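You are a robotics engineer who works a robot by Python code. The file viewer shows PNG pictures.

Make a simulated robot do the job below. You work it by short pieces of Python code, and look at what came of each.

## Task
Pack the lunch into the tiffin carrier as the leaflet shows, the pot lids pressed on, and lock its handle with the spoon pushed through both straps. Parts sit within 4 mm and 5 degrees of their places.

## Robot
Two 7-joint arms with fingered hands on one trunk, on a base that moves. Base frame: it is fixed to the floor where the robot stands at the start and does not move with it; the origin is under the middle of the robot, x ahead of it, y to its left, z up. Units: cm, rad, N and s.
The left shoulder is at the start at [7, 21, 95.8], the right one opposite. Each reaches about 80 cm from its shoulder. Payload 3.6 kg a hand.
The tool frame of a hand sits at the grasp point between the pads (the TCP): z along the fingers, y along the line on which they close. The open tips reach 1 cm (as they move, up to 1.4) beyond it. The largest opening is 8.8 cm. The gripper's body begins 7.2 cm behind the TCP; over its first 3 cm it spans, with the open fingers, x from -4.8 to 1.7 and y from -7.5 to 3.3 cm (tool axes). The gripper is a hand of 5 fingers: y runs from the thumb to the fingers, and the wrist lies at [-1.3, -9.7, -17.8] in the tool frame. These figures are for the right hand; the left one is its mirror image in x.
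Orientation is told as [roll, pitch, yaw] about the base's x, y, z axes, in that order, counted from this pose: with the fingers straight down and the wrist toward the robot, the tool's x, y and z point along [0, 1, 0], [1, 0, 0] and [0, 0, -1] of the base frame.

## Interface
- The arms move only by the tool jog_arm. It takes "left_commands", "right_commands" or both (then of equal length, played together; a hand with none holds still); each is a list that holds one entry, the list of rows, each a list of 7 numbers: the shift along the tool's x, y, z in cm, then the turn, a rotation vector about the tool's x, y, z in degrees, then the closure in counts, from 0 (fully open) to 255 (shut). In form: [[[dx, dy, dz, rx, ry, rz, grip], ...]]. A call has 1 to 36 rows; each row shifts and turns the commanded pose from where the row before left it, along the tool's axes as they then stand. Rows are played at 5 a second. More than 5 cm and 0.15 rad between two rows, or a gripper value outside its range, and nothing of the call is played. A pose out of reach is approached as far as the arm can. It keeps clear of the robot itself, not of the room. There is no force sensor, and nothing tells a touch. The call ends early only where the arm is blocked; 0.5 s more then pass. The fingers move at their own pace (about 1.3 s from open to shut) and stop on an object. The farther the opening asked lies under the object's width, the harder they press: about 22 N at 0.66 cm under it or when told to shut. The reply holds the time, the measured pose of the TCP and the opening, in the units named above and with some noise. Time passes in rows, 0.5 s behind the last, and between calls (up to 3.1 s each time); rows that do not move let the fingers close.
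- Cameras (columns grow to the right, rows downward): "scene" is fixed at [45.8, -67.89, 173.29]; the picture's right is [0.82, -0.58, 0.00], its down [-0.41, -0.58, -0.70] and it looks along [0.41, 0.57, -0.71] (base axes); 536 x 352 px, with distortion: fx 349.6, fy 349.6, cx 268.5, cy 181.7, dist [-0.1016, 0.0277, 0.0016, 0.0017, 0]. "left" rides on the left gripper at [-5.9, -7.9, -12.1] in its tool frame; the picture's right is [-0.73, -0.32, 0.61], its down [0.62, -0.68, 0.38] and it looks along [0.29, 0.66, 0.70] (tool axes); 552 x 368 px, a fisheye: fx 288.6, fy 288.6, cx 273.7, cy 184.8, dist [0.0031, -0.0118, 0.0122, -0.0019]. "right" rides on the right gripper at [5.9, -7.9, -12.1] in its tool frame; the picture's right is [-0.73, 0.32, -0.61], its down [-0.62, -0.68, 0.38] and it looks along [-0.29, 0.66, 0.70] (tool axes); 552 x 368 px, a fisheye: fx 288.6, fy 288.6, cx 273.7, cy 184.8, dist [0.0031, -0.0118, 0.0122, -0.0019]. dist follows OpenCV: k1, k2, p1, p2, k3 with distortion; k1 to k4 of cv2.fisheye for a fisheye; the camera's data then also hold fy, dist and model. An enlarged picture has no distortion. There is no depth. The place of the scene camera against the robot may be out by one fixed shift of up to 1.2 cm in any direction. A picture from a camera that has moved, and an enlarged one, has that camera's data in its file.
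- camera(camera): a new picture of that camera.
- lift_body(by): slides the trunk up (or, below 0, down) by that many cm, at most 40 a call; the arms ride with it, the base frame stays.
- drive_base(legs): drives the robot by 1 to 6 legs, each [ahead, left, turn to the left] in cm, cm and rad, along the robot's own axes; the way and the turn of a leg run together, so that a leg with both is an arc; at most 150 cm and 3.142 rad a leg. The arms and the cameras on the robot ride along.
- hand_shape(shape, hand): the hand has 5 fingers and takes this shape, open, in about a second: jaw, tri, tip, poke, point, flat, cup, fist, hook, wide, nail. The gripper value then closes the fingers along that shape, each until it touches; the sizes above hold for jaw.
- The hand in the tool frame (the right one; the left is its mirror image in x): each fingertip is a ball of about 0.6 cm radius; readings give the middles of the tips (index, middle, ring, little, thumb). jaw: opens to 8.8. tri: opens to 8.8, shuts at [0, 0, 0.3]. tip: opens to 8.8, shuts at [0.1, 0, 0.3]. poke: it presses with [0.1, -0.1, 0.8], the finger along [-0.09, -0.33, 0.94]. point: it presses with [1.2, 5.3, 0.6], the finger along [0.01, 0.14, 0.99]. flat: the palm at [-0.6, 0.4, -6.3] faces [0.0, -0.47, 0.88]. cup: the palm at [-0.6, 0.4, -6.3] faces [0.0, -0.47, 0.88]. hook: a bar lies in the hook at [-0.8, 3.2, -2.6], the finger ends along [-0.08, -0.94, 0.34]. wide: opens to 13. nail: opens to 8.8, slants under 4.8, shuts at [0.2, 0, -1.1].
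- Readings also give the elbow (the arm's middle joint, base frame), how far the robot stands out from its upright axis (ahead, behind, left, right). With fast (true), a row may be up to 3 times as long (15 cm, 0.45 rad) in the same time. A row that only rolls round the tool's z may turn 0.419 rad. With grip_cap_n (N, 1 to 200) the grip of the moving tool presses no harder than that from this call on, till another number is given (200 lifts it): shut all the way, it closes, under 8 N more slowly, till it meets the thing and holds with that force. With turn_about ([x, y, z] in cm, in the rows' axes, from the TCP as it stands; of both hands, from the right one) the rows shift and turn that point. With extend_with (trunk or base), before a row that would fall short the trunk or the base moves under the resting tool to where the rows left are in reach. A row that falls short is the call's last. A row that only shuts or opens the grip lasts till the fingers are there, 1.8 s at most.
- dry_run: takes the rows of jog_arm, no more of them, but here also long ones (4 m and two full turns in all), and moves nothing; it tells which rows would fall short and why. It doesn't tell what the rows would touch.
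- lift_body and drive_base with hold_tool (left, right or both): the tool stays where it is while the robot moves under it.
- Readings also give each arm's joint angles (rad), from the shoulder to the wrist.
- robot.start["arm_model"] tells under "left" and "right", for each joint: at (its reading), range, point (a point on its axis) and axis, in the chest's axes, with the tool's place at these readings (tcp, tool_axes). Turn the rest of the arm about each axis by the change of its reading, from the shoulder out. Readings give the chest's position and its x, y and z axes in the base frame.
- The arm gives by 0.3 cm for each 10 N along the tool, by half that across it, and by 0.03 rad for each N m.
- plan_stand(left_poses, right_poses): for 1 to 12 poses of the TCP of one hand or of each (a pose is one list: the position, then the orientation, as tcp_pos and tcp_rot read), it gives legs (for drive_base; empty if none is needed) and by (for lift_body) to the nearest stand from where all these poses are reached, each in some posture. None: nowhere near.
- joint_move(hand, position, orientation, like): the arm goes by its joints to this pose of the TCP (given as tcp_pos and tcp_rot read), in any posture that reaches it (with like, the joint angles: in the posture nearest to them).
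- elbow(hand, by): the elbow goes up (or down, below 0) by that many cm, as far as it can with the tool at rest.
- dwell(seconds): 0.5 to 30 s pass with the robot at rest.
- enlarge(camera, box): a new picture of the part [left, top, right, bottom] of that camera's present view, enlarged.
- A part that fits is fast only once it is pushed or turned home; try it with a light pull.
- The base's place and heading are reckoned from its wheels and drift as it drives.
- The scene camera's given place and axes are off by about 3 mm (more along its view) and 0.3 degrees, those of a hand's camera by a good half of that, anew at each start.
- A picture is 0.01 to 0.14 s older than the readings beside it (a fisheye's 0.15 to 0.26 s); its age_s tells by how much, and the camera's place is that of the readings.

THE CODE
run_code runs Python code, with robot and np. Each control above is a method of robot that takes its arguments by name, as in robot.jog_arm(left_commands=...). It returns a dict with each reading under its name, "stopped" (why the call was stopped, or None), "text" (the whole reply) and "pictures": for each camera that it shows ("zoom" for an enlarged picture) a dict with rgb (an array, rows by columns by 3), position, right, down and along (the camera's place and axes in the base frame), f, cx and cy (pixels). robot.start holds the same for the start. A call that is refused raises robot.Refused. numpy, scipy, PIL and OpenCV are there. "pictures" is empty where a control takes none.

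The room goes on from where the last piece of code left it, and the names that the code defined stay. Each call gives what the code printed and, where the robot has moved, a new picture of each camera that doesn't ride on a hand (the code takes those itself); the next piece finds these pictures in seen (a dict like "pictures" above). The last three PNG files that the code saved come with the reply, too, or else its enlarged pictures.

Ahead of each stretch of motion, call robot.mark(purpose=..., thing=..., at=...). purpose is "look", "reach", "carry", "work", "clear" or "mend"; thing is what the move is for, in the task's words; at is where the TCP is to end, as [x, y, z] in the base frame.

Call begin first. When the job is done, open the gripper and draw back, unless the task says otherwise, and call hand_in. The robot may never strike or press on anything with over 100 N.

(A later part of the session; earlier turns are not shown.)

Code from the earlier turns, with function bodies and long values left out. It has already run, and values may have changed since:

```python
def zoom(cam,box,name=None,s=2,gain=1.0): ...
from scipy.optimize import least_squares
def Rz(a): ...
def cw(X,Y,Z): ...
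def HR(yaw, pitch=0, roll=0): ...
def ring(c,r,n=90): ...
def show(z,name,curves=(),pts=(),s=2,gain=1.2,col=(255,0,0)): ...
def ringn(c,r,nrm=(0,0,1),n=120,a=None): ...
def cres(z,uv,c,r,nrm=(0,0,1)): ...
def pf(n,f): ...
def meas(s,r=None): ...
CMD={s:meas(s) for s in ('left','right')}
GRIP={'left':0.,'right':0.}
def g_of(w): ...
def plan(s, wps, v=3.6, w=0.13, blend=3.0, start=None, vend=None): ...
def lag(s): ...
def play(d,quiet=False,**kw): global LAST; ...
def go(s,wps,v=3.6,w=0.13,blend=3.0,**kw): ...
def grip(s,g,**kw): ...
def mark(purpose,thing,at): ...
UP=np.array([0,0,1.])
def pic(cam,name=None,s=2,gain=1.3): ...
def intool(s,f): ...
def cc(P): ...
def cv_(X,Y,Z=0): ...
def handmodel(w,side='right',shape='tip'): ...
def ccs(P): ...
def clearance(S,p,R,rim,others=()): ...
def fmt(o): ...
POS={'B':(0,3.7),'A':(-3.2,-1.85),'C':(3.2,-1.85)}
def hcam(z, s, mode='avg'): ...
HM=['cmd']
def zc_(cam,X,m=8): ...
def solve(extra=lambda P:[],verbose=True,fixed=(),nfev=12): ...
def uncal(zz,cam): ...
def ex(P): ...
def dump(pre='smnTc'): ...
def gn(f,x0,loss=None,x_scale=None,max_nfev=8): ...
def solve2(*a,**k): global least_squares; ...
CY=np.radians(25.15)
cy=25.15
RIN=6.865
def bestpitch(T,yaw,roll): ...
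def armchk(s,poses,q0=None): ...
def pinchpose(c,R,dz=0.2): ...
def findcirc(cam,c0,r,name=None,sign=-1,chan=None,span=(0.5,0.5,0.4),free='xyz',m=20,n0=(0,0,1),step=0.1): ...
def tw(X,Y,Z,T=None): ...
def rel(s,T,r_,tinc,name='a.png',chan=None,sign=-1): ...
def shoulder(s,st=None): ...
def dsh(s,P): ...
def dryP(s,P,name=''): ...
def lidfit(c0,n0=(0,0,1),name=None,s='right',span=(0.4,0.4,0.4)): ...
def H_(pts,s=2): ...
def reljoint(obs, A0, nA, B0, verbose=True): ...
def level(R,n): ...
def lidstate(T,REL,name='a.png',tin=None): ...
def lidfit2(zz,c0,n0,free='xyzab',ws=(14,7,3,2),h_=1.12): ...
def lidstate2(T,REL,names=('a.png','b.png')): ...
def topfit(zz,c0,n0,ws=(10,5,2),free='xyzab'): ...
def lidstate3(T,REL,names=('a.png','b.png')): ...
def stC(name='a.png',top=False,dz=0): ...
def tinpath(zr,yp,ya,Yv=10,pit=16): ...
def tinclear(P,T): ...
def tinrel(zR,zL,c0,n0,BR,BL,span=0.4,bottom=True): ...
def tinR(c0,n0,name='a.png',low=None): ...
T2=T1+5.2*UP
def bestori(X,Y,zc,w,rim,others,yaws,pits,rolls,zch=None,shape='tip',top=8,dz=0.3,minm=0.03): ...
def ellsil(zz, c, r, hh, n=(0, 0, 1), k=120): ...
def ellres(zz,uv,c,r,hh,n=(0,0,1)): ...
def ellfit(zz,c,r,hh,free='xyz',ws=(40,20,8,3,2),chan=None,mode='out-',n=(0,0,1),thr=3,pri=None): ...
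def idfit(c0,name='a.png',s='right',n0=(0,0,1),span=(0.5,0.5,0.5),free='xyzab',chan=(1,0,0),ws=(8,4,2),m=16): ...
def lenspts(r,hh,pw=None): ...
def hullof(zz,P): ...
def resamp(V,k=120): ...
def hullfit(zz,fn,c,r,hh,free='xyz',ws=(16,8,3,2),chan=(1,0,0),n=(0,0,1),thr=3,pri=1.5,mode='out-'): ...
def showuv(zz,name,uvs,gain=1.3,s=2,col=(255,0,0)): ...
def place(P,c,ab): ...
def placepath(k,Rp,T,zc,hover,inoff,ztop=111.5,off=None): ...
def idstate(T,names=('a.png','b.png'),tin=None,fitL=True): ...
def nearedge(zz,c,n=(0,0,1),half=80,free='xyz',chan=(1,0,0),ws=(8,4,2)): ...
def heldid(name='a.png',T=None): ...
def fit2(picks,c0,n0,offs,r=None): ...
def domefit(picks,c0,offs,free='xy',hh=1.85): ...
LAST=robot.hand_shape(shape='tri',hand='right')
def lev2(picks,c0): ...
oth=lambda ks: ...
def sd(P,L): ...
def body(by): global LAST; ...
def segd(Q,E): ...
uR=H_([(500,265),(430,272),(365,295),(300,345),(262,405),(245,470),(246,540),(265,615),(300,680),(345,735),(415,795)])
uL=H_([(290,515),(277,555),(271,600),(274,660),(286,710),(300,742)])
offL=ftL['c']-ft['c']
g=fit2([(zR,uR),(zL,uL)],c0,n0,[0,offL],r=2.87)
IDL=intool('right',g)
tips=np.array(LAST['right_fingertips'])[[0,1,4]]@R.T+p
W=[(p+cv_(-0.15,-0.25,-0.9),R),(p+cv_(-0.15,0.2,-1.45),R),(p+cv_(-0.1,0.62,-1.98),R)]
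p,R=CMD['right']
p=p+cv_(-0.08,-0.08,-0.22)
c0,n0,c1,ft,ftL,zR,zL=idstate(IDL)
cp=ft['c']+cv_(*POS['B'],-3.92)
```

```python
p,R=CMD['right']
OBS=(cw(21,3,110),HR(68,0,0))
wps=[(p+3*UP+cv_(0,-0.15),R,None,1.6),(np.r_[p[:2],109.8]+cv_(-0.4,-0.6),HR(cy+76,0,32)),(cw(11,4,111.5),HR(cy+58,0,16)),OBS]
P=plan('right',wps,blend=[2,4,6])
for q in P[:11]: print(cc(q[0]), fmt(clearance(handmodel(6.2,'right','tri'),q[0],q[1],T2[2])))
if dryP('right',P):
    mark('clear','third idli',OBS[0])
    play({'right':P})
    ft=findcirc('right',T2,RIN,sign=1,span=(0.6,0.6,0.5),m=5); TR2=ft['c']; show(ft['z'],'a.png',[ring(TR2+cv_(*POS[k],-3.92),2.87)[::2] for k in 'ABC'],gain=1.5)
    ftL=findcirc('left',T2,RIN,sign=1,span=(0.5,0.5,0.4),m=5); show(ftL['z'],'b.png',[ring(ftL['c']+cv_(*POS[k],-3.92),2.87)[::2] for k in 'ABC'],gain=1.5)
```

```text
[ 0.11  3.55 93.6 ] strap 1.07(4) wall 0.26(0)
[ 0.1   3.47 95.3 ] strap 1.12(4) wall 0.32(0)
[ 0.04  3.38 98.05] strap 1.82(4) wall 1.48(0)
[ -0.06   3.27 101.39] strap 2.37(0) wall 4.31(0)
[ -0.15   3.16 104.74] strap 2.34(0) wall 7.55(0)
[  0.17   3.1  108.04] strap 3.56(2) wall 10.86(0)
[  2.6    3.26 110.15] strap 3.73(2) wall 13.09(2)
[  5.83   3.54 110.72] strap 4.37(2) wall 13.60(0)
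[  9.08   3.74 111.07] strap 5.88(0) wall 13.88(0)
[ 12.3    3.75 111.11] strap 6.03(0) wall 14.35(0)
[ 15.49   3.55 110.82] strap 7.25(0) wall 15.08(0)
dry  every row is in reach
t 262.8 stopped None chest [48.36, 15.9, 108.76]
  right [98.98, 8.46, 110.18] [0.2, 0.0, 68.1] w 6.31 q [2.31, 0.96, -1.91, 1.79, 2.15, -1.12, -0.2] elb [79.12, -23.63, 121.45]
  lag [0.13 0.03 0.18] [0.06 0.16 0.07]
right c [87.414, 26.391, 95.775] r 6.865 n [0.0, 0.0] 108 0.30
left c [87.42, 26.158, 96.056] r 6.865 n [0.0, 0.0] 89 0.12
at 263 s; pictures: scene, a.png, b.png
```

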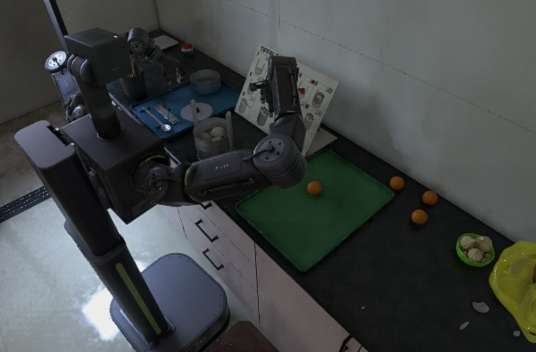

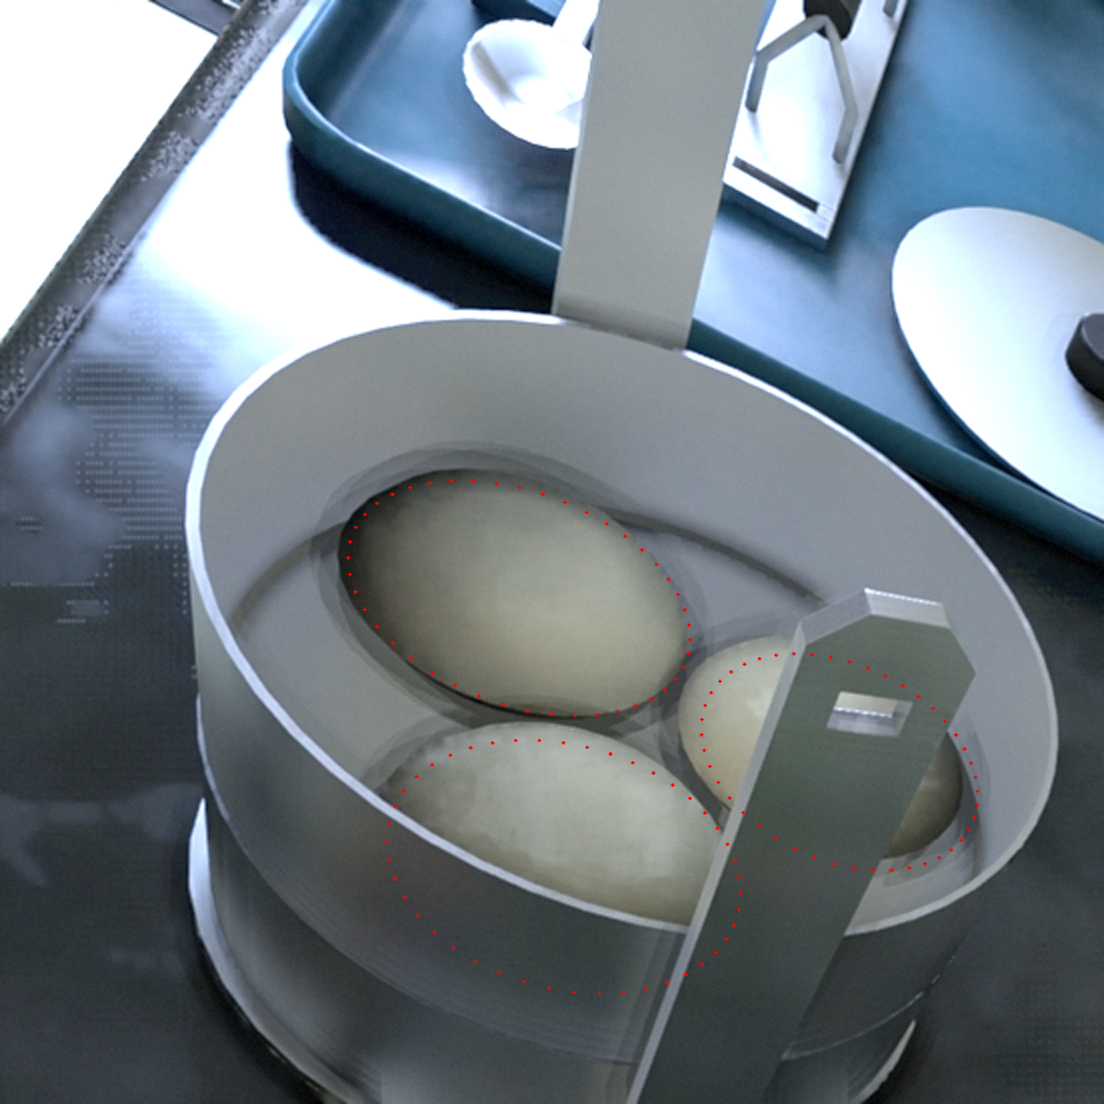

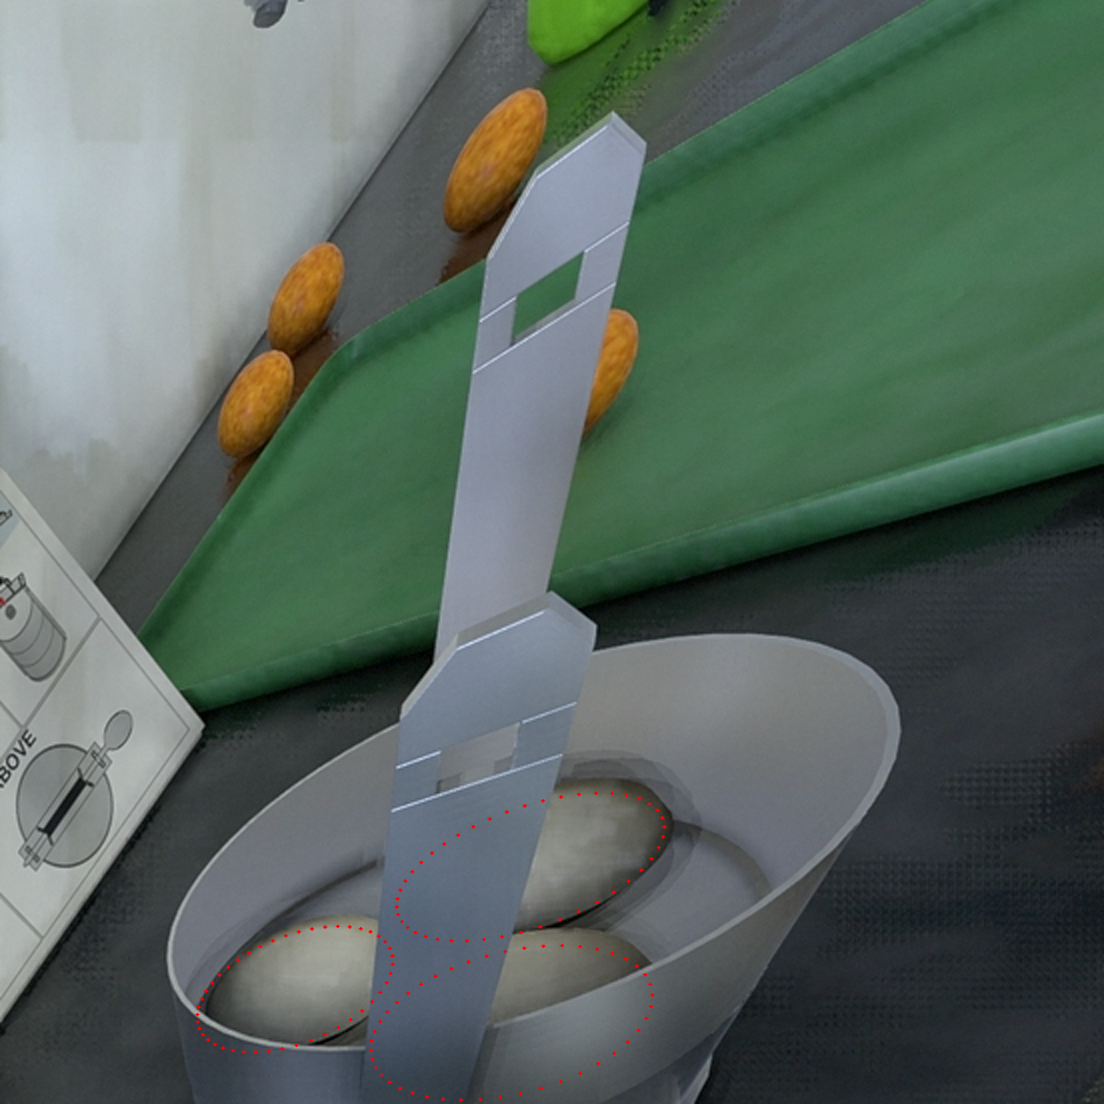

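```python
z,zA=zc_('right',ring(TR2+cv_(*POS['A'],-3.9),3.4),6); show(zA,'a.png',[],gain=1.7)
z,zB=zc_('right',ring(TR2+cv_(*POS['B'],-3.9),3.6),6); show(zB,'b.png',[],gain=1.7)
z,zBL=zc_('left',ring(ftL['c']+cv_(*POS['B'],-3.9),3.6),6); show(zBL,'c.png',[],gain=1.7)
```

```text
at 263 s; pictures: a.png, b.png, c.png
```

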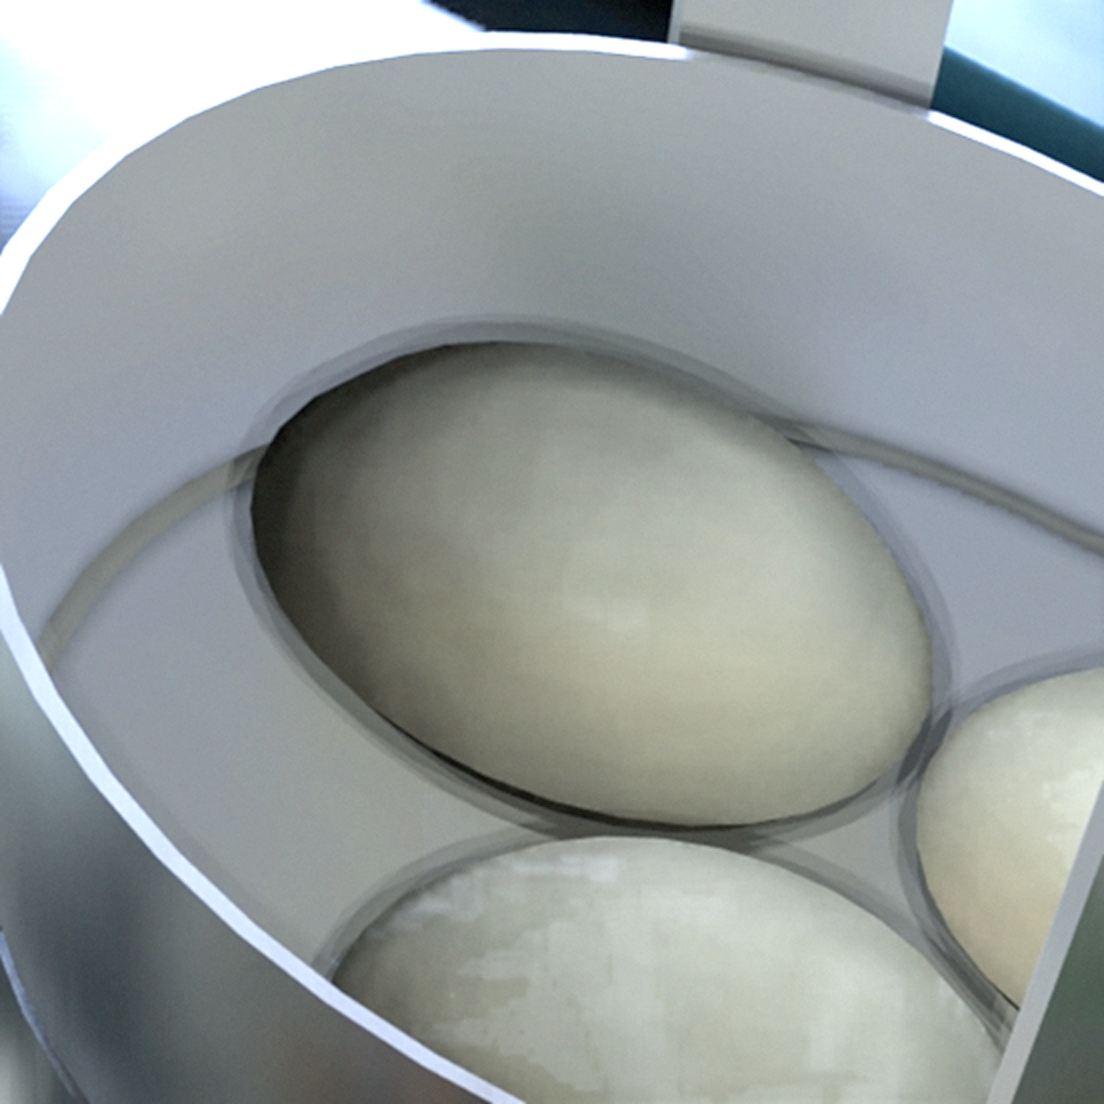

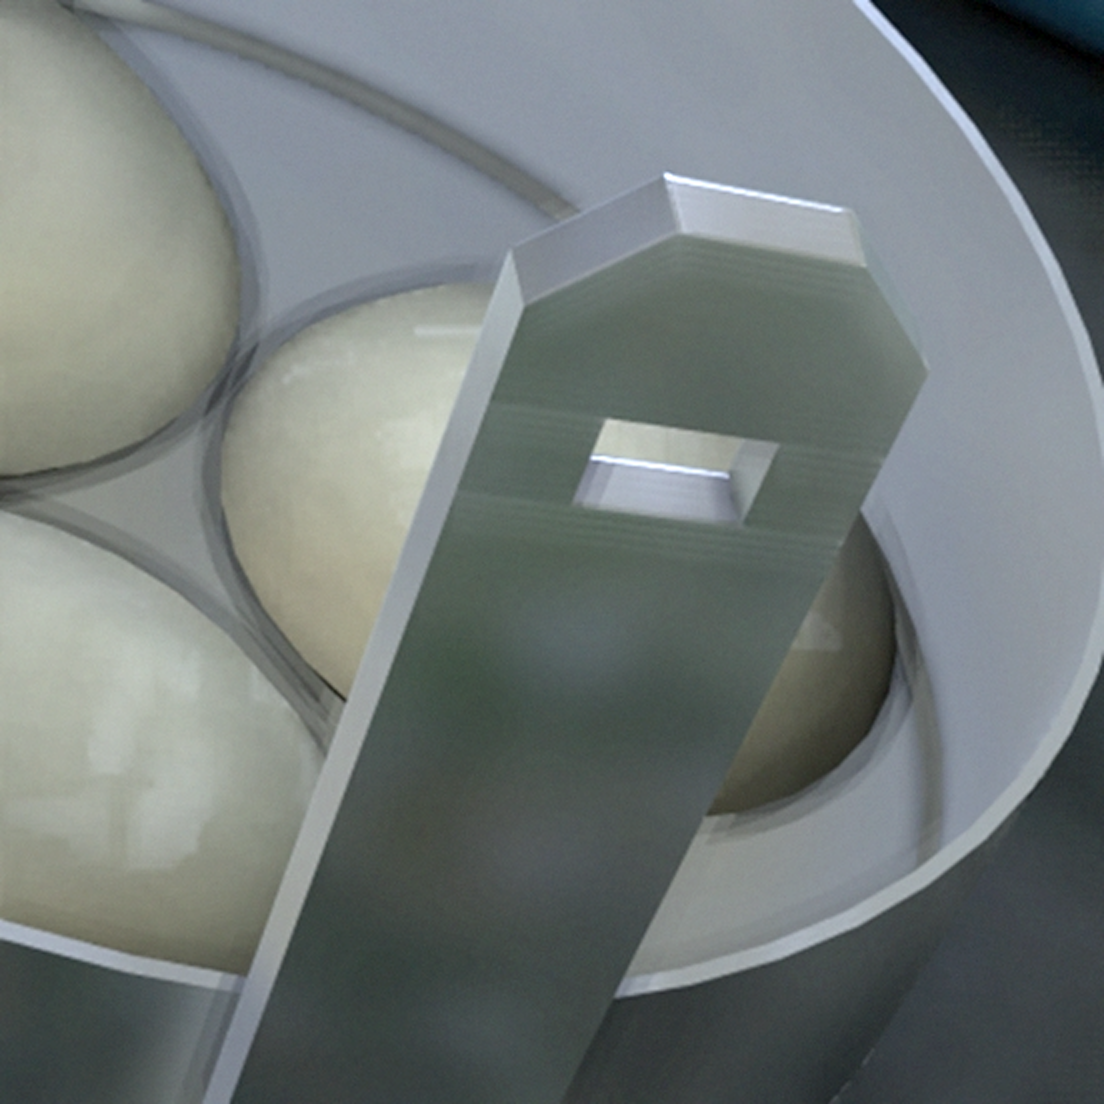

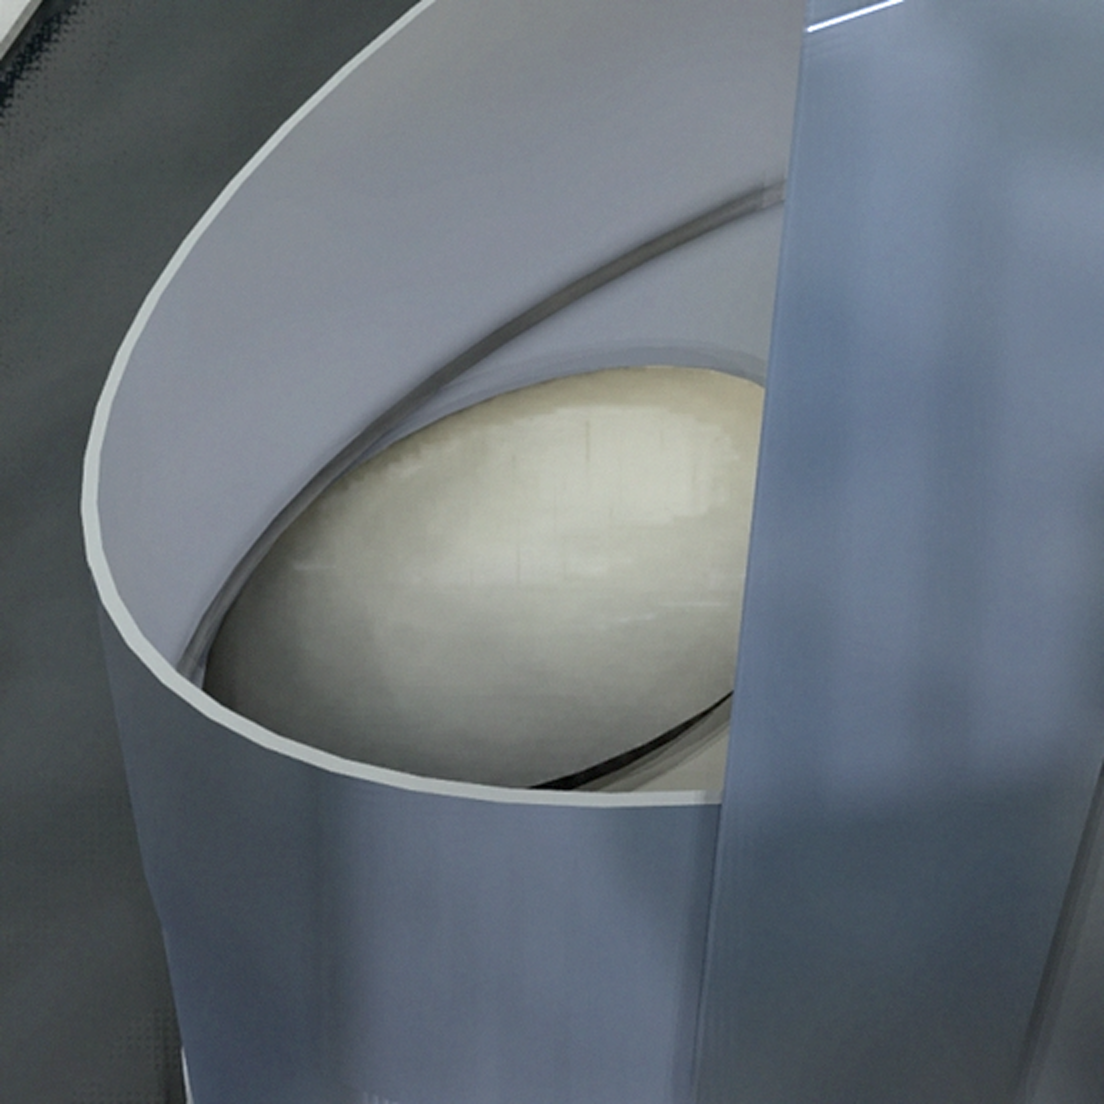

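```python
uA=H_([(262,462),(252,510),(260,565),(285,612),(325,662),(385,718),(440,754),(510,786),(590,811),(680,826),(760,823),(830,805),(885,777),(922,730),(933,680)])
uB=H_([(232,410),(221,460),(222,510),(236,565),(265,617),(305,664),(343,697),(710,815),(760,808),(810,787),(855,750),(885,695),(896,640),(889,580)])
uBL=H_([(205,688),(210,655),(535,787),(600,766),(660,738),(700,714),(732,690)])
offL=ftL['c']-TR2
for nm,picks,k in (('A',[(zA,uA,0)],'A'),('B',[(zB,uB,0)],'B'),('B2',[(zB,uB,0),(zBL,uBL,offL)],'B')):
    c0=TR2+cv_(*POS[k],-3.9)
    o=least_squares(lambda x:np.concatenate([cres(z,uv,x[:3]+of,2.88) for z,uv,of in picks]),c0); o2=least_squares(lambda x:np.concatenate([cres(z,uv,np.r_[x[:2],TR2[2]-3.8]+of,x[2]) for z,uv,of in picks]),np.r_[c0[:2],2.88])
    print(nm,cc(o.x)-cc(TR2),'%.2f'%o.fun.std(),'| z -3.8:',cc(np.r_[o2.x[:2],0])-cc(TR2),'r %.2f'%o2.x[2])
pic('right','a.png',gain=1.2)
```

```text
A [-2.84 -2.01 -3.5 ] 0.37 | z -3.8: [ -3.1   -1.96 -95.78] r 2.91
B [ 0.1   3.19 -3.45] 0.63 | z -3.8: [ -0.16   3.31 -95.78] r 2.91
B2 [-0.15  3.32 -3.84] 0.86 | z -3.8: [ -0.16   3.32 -95.78] r 2.91
at 263 s; pictures: a.png
```

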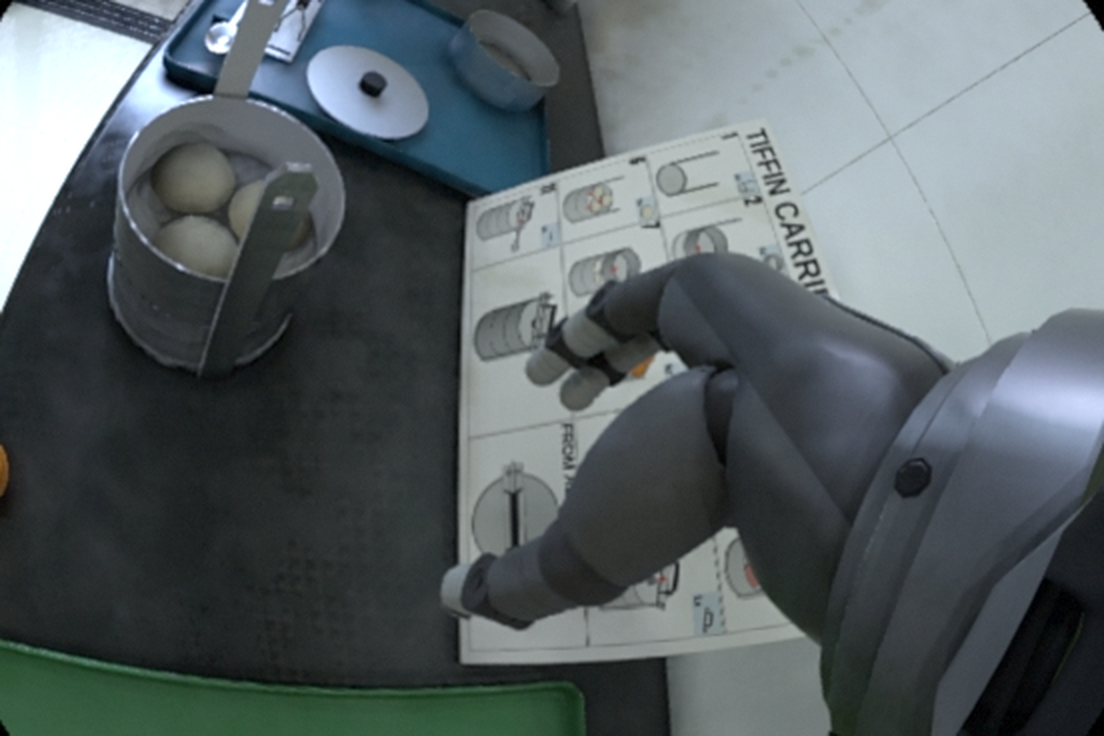

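```python
z6=zoom('right',[270,76,330,126],'a.png',gain=1.3); z6c=hcam(z6,'right',HM[0])
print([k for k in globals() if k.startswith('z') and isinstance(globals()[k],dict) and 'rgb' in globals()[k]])
```

```text
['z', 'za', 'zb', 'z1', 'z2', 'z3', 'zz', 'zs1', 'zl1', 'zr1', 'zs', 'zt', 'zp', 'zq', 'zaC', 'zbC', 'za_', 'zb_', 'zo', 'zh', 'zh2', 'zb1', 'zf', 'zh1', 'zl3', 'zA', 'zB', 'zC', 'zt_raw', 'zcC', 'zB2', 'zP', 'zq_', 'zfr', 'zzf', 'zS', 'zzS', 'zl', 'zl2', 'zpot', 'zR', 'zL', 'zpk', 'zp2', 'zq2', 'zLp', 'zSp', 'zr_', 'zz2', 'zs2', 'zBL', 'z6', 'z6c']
at 263 s; pictures: a.png
```

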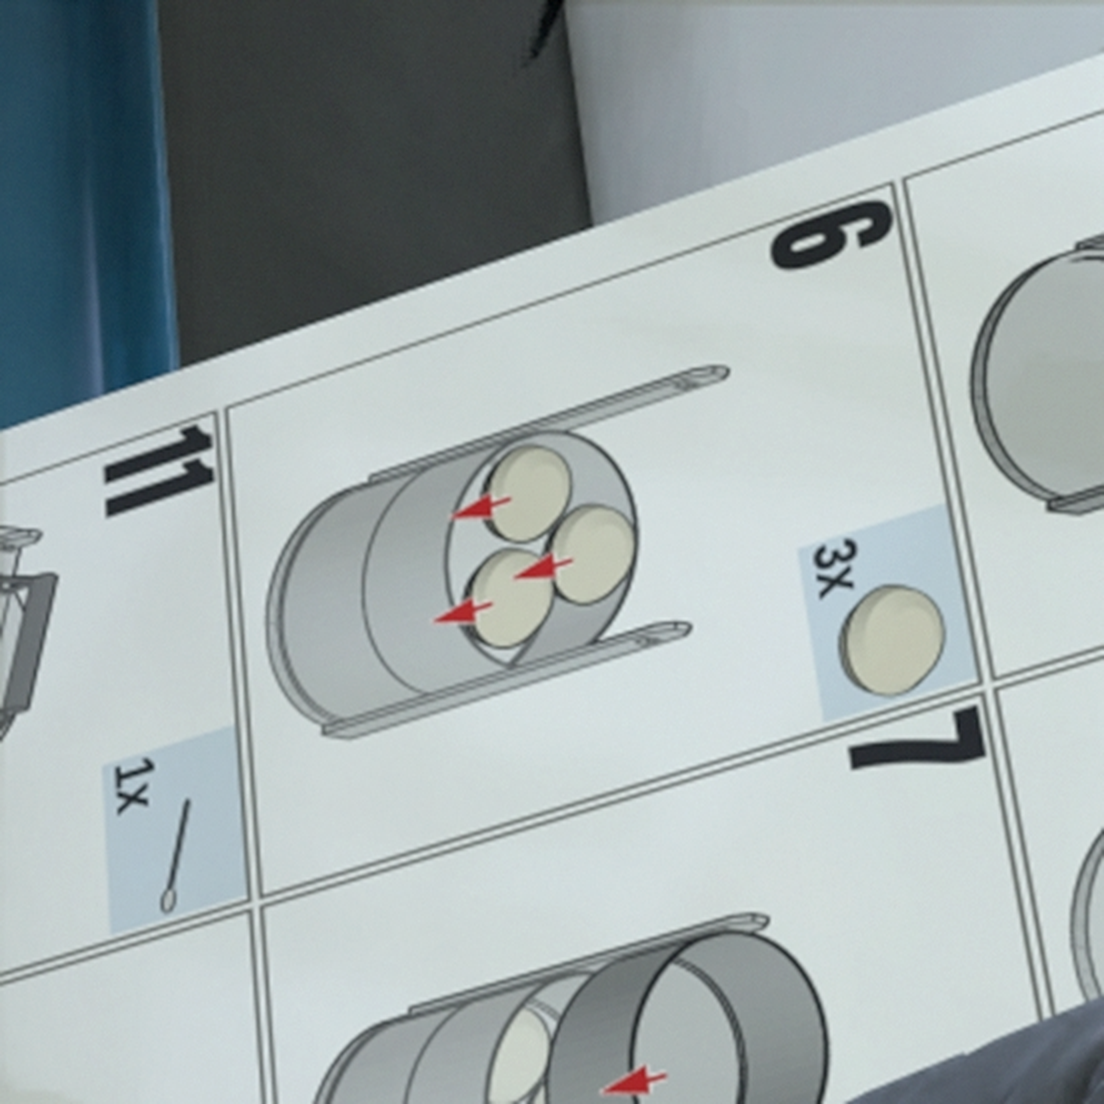

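```python
import inspect
z,zR=zc_('right',ring(T2,8.5),10); show(zR,'a.png',gain=1.3)
z,zL=zc_('left',ring(T2,8.5),10); show(zL,'b.png',gain=1.3)
```

```text
at 263 s; pictures: a.png, b.png
```

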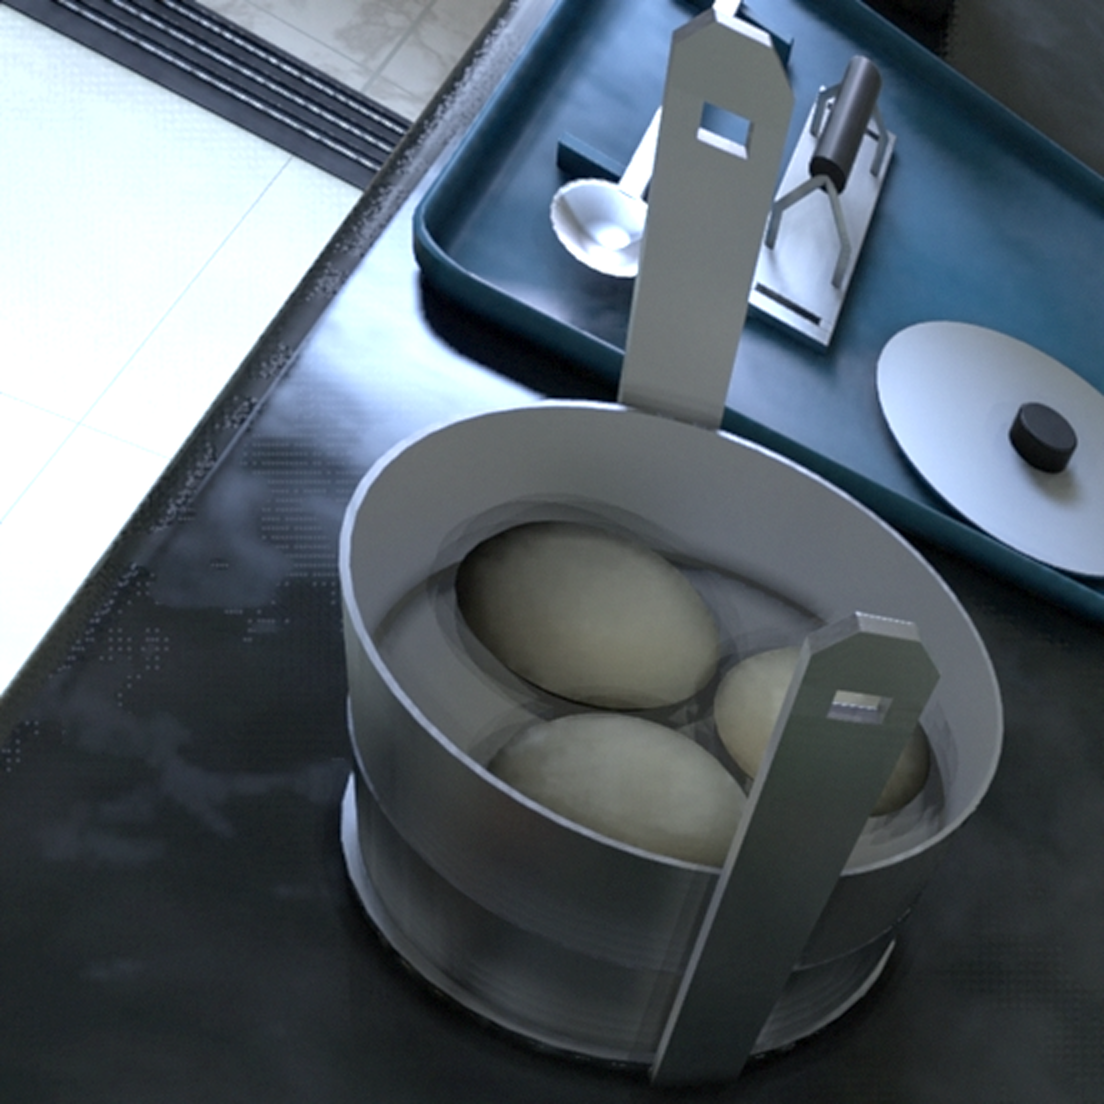

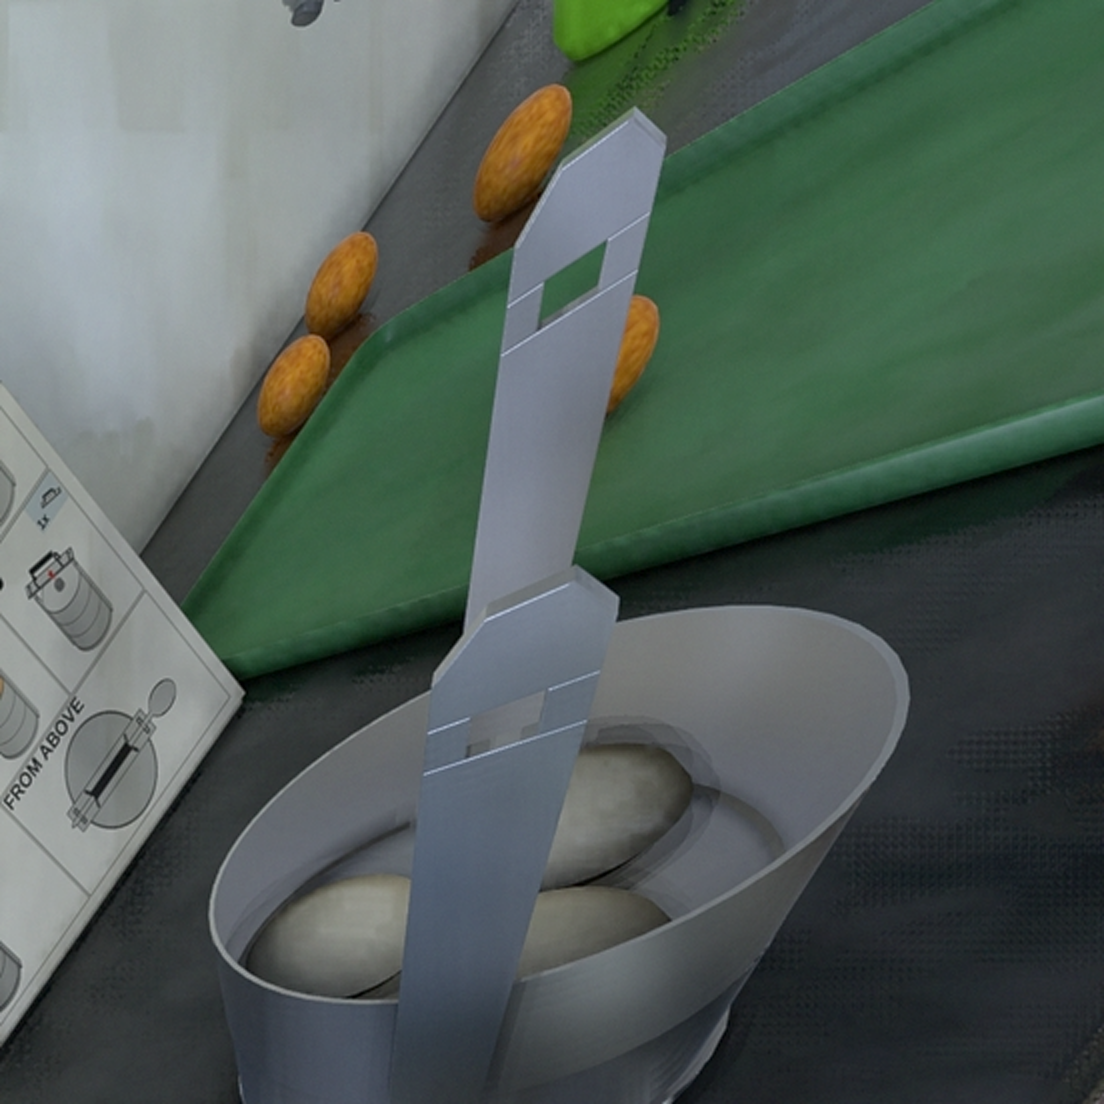

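```python
Rn=HR(cy+30,0,0)
pn=tw(0,-0.25,96.0,T2)
mark('mend','the back idli',tw(0.1,0.2,92.9,T2))
LAST=robot.hand_shape(shape='poke',hand='right'); GRIP['right']=0
print(LAST['text'])
S=handmodel(0.1,'right','tip')
P=plan('right',[(cw(12,0,111),HR(cy+36)),(tw(0,-0.25,110,T2),Rn),(pn,Rn)],blend=[3,4])
print([round(clearance(S,p,R,96.18)['strap'][0],1) for p,R,g in P])
print(fmt(clearance(S,tw(0,0.2,92.9,T2),Rn,96.18)))
dryP('right',P+plan('right',[(tw(0,0.2,92.7,T2),Rn)],start=(pn,Rn)))
```

```text
clock: 264.4
left_tcp_pos: [85.96, 52.2, 104.24]
left_tcp_rot: [-0.001, 0.003, -0.259]
left_grip_width: 2.43
left_shape: jaw
left_fingertips: [[-0.5, 1.8, 0.28], [1.03, 1.79, 0.25], [2.2, 1.9, 0.08], [3.67, 2.04, -0.96], [-0.05, -1.86, 0.34]]
left_joint angles: [2.538, 1.365, -2.166, 2.124, 1.731, -1.162, 0.298]
left_elbow: [51.12, 67.81, 114.84]
right_tcp_pos: [98.98, 8.46, 110.17]
right_tcp_rot: [0.001, 0.002, 1.188]
right_grip_width: 0.0
right_shape: poke
right_fingertips: [[0.11, 0.45, 0.38], [-0.81, -0.25, -3.73], [-2.08, -0.63, -4.07], [-3.2, -0.66, -4.72], [0.89, 0.08, -3.22]]
right_joint angles: [2.307, 0.963, -1.908, 1.794, 2.152, -1.121, -0.202]
right_elbow: [79.12, -23.63, 121.45]
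trunk travel left (down, up): [-62.4, 31.6]
robot x, y, heading: [48.17, 16.09, 0.2]
stands out: [53.9, 26.7, 57.6, 51.9]
chest position: [48.36, 15.9, 108.76]
chest axes: [[0.98, 0.1991, -0.0022], [-0.1991, 0.98, -0.0003], [0.0021, 0.0007, 1.0]]
[np.float64(11.9), np.float64(10.0), np.float64(7.4), np.float64(5.1), np.float64(3.9), np.float64(4.5), np.float64(6.0), np.float64(4.4), np.float64(3.3), np.float64(2.6), np.float64(1.6), np.float64(1.4)]
strap 0.92(4) wall 1.53(1)
dry  every row is in reach
at 264 s; pictures: scene
```

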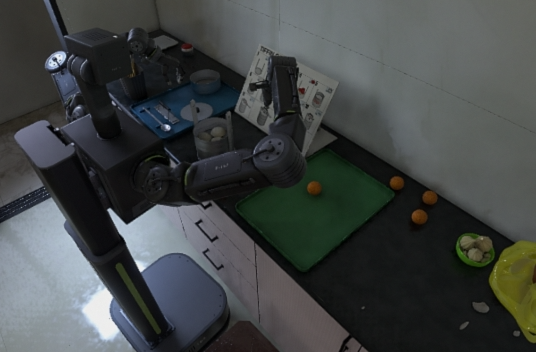

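```python
FT=np.array([0.11,0.45,0.38])
for yw,pt,rl in [(30,0,-8),(25,0,-5),(20,0,0),(20,0,-5),(30,0,-5)]:
    R=HR(cy+yw,pt,rl); print(yw,pt,rl,fmt(clearance(S,tw(0,0.2,92.7,T2)-R@FT,R,96.18)))
Rn=HR(cy+25,0,-5)
pn=tw(0,-0.25,95.3,T2)-Rn@FT
P=plan('right',[(cw(12,0,111),HR(cy+36,0,-2)),(np.r_[pn[:2],110],Rn),(pn,Rn)],blend=[3,4])
print([round(float(clearance(S,p,R,96.18)['strap'][0]),1) for p,R,g in P])
if dryP('right',P+plan('right',[(pn-3*UP,Rn)],start=(pn,Rn))):
    play({'right':P})
    z,zR=zc_('right',ring(T2,7.5),6); show(zR,'a.png',[ring(T2,RIN)[::2]],gain=1.5)
    z,zL=zc_('left',ring(T2,7.5),6); show(zL,'b.png',gain=1.3)
```

```text
30 0 -8 strap -0.40(4) wall 1.11(1)
25 0 -5 strap 0.38(4) wall 1.36(1)
20 0 0 strap 1.68(3) wall 1.72(1)
20 0 -5 strap 0.80(3) wall 1.39(1)
30 0 -5 strap -0.09(4) wall 1.34(1)
[11.9, 10.0, 7.4, 5.1, 3.9, 4.5, 5.3, 3.4, 2.5, 1.5, 0.7, 0.6]
dry  every row is in reach
t 267.4 stopped None chest [48.33, 15.92, 108.8]
  right [86.84, 25.95, 95.71] [4.9, 0.2, 50.3] w 0.0 q [2.39, 0.38, -2.22, 2.25, 1.31, -0.55, 1.39] elb [81.75, -8.16, 129.33]
  lag [-0.08  0.16  0.04] [-0.18  0.05  0.16]
at 267 s; pictures: scene, a.png, b.png
```

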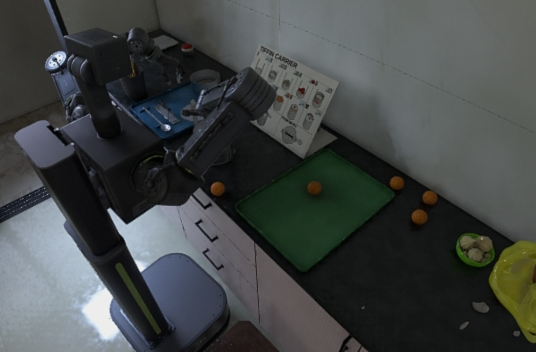

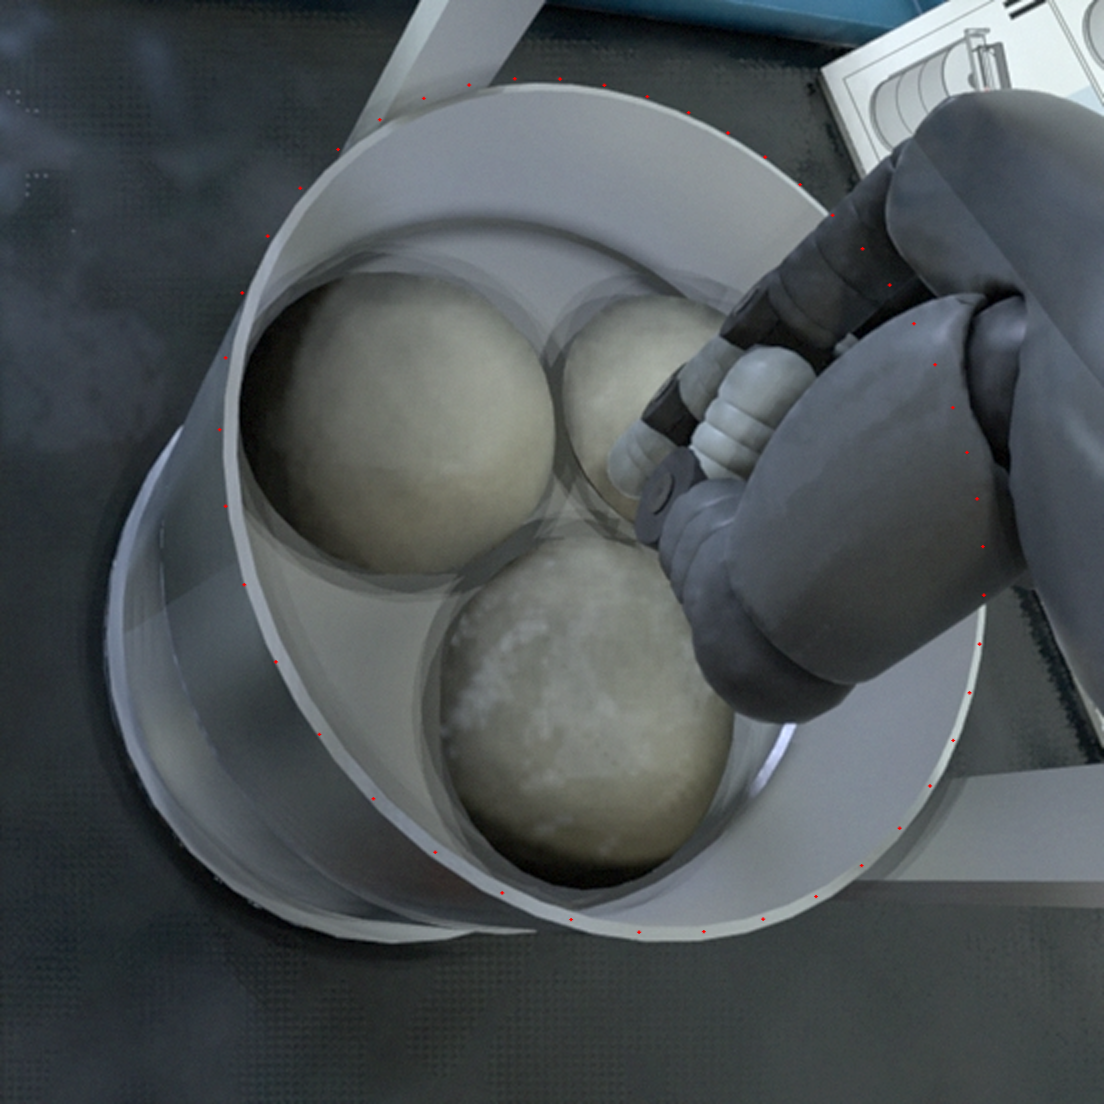

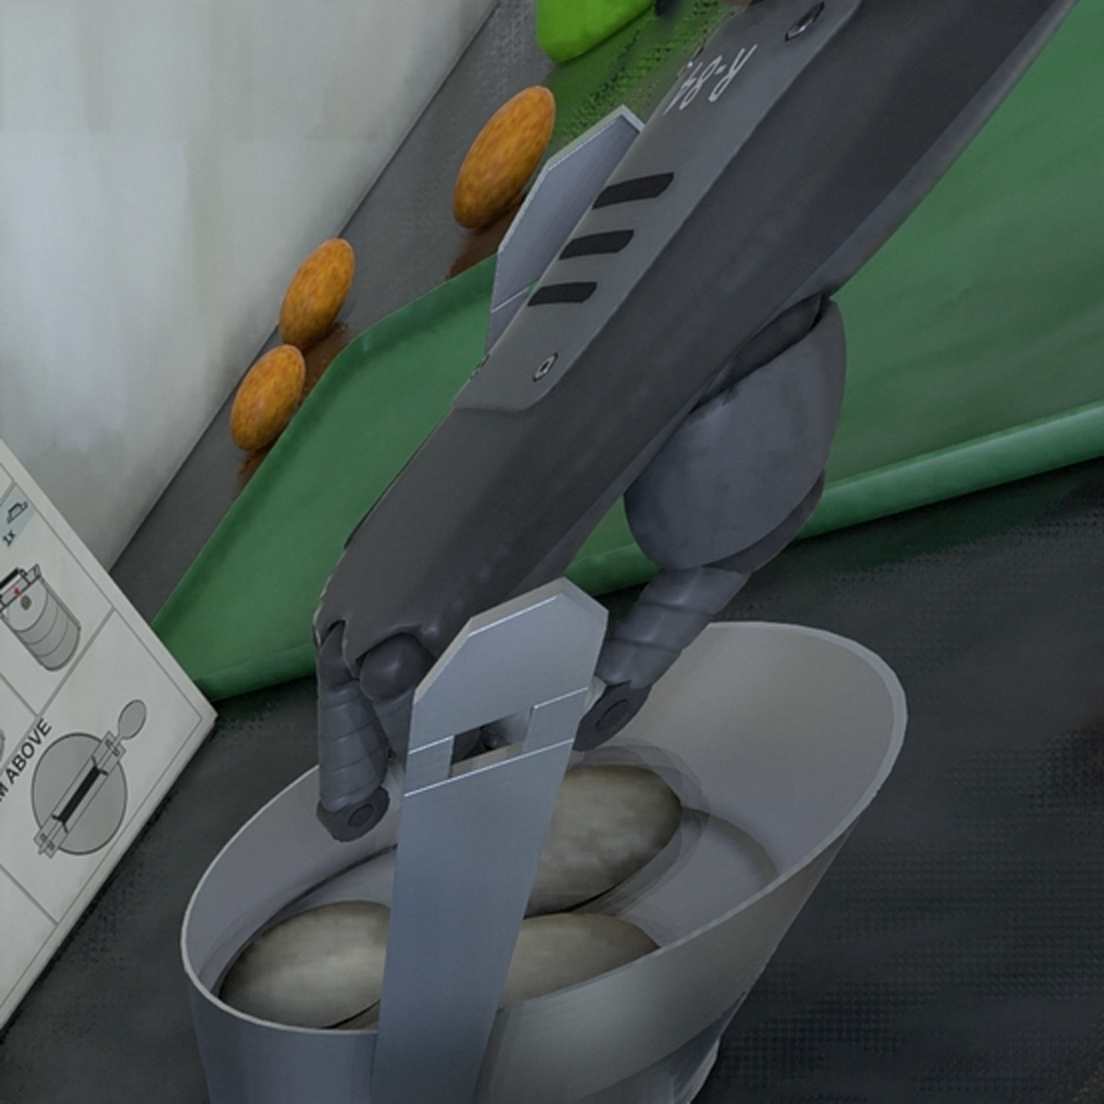

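```python
ft=findcirc('right',T2,RIN,sign=1,span=(0.4,0.4,0.4),m=6)
zz=ft['z']; Tn=ft['c']; print(Tn, cc(Tn)-cc(T2))
cur=[ring(Tn,RIN)[::2]]; IDP={}
for k,xy in dict(A=(-3.1,-1.96),C=(3.18,-1.98),B=(-0.16,3.32)).items():
    c0=tw(*xy,Tn[2]-3.85,Tn)
    f=ellfit(zz,c0,2.89,1.2,free='xy',ws=(10,6,3,2),pri=0.5,mode='out-')
    print(k,(cc(f['c'])-cc(Tn)).round(2),f['k'],round(f['e'],2)); IDP[k]=f
    cur.append(ellsil(zz,f['c'],f['r'],f['h'])[::3])
p,R=meas('right'); tipw=CMD['right'][0]+CMD['right'][1]@FT
print('tip',cc(tipw)-cc(Tn), cc(p+R@FT)-cc(Tn))
show(zz,'a.png',cur,pts=[tipw],gain=1.6)
```

```text
right c [87.582, 26.311, 95.862] r 6.865 n [0.0, 0.0] 84 0.23
[87.58 26.31 95.86] [ 0.12  0.22 -0.32]
A [-3.13 -1.95 -3.85] 24 0.47
C [ 3.17 -1.85 -3.85] 12 0.39
B [-0.14  3.46 -3.85] 23 0.59
tip [-0.12 -0.47 -0.56] [-0.31 -0.48 -0.52]
at 267 s; pictures: a.png
```

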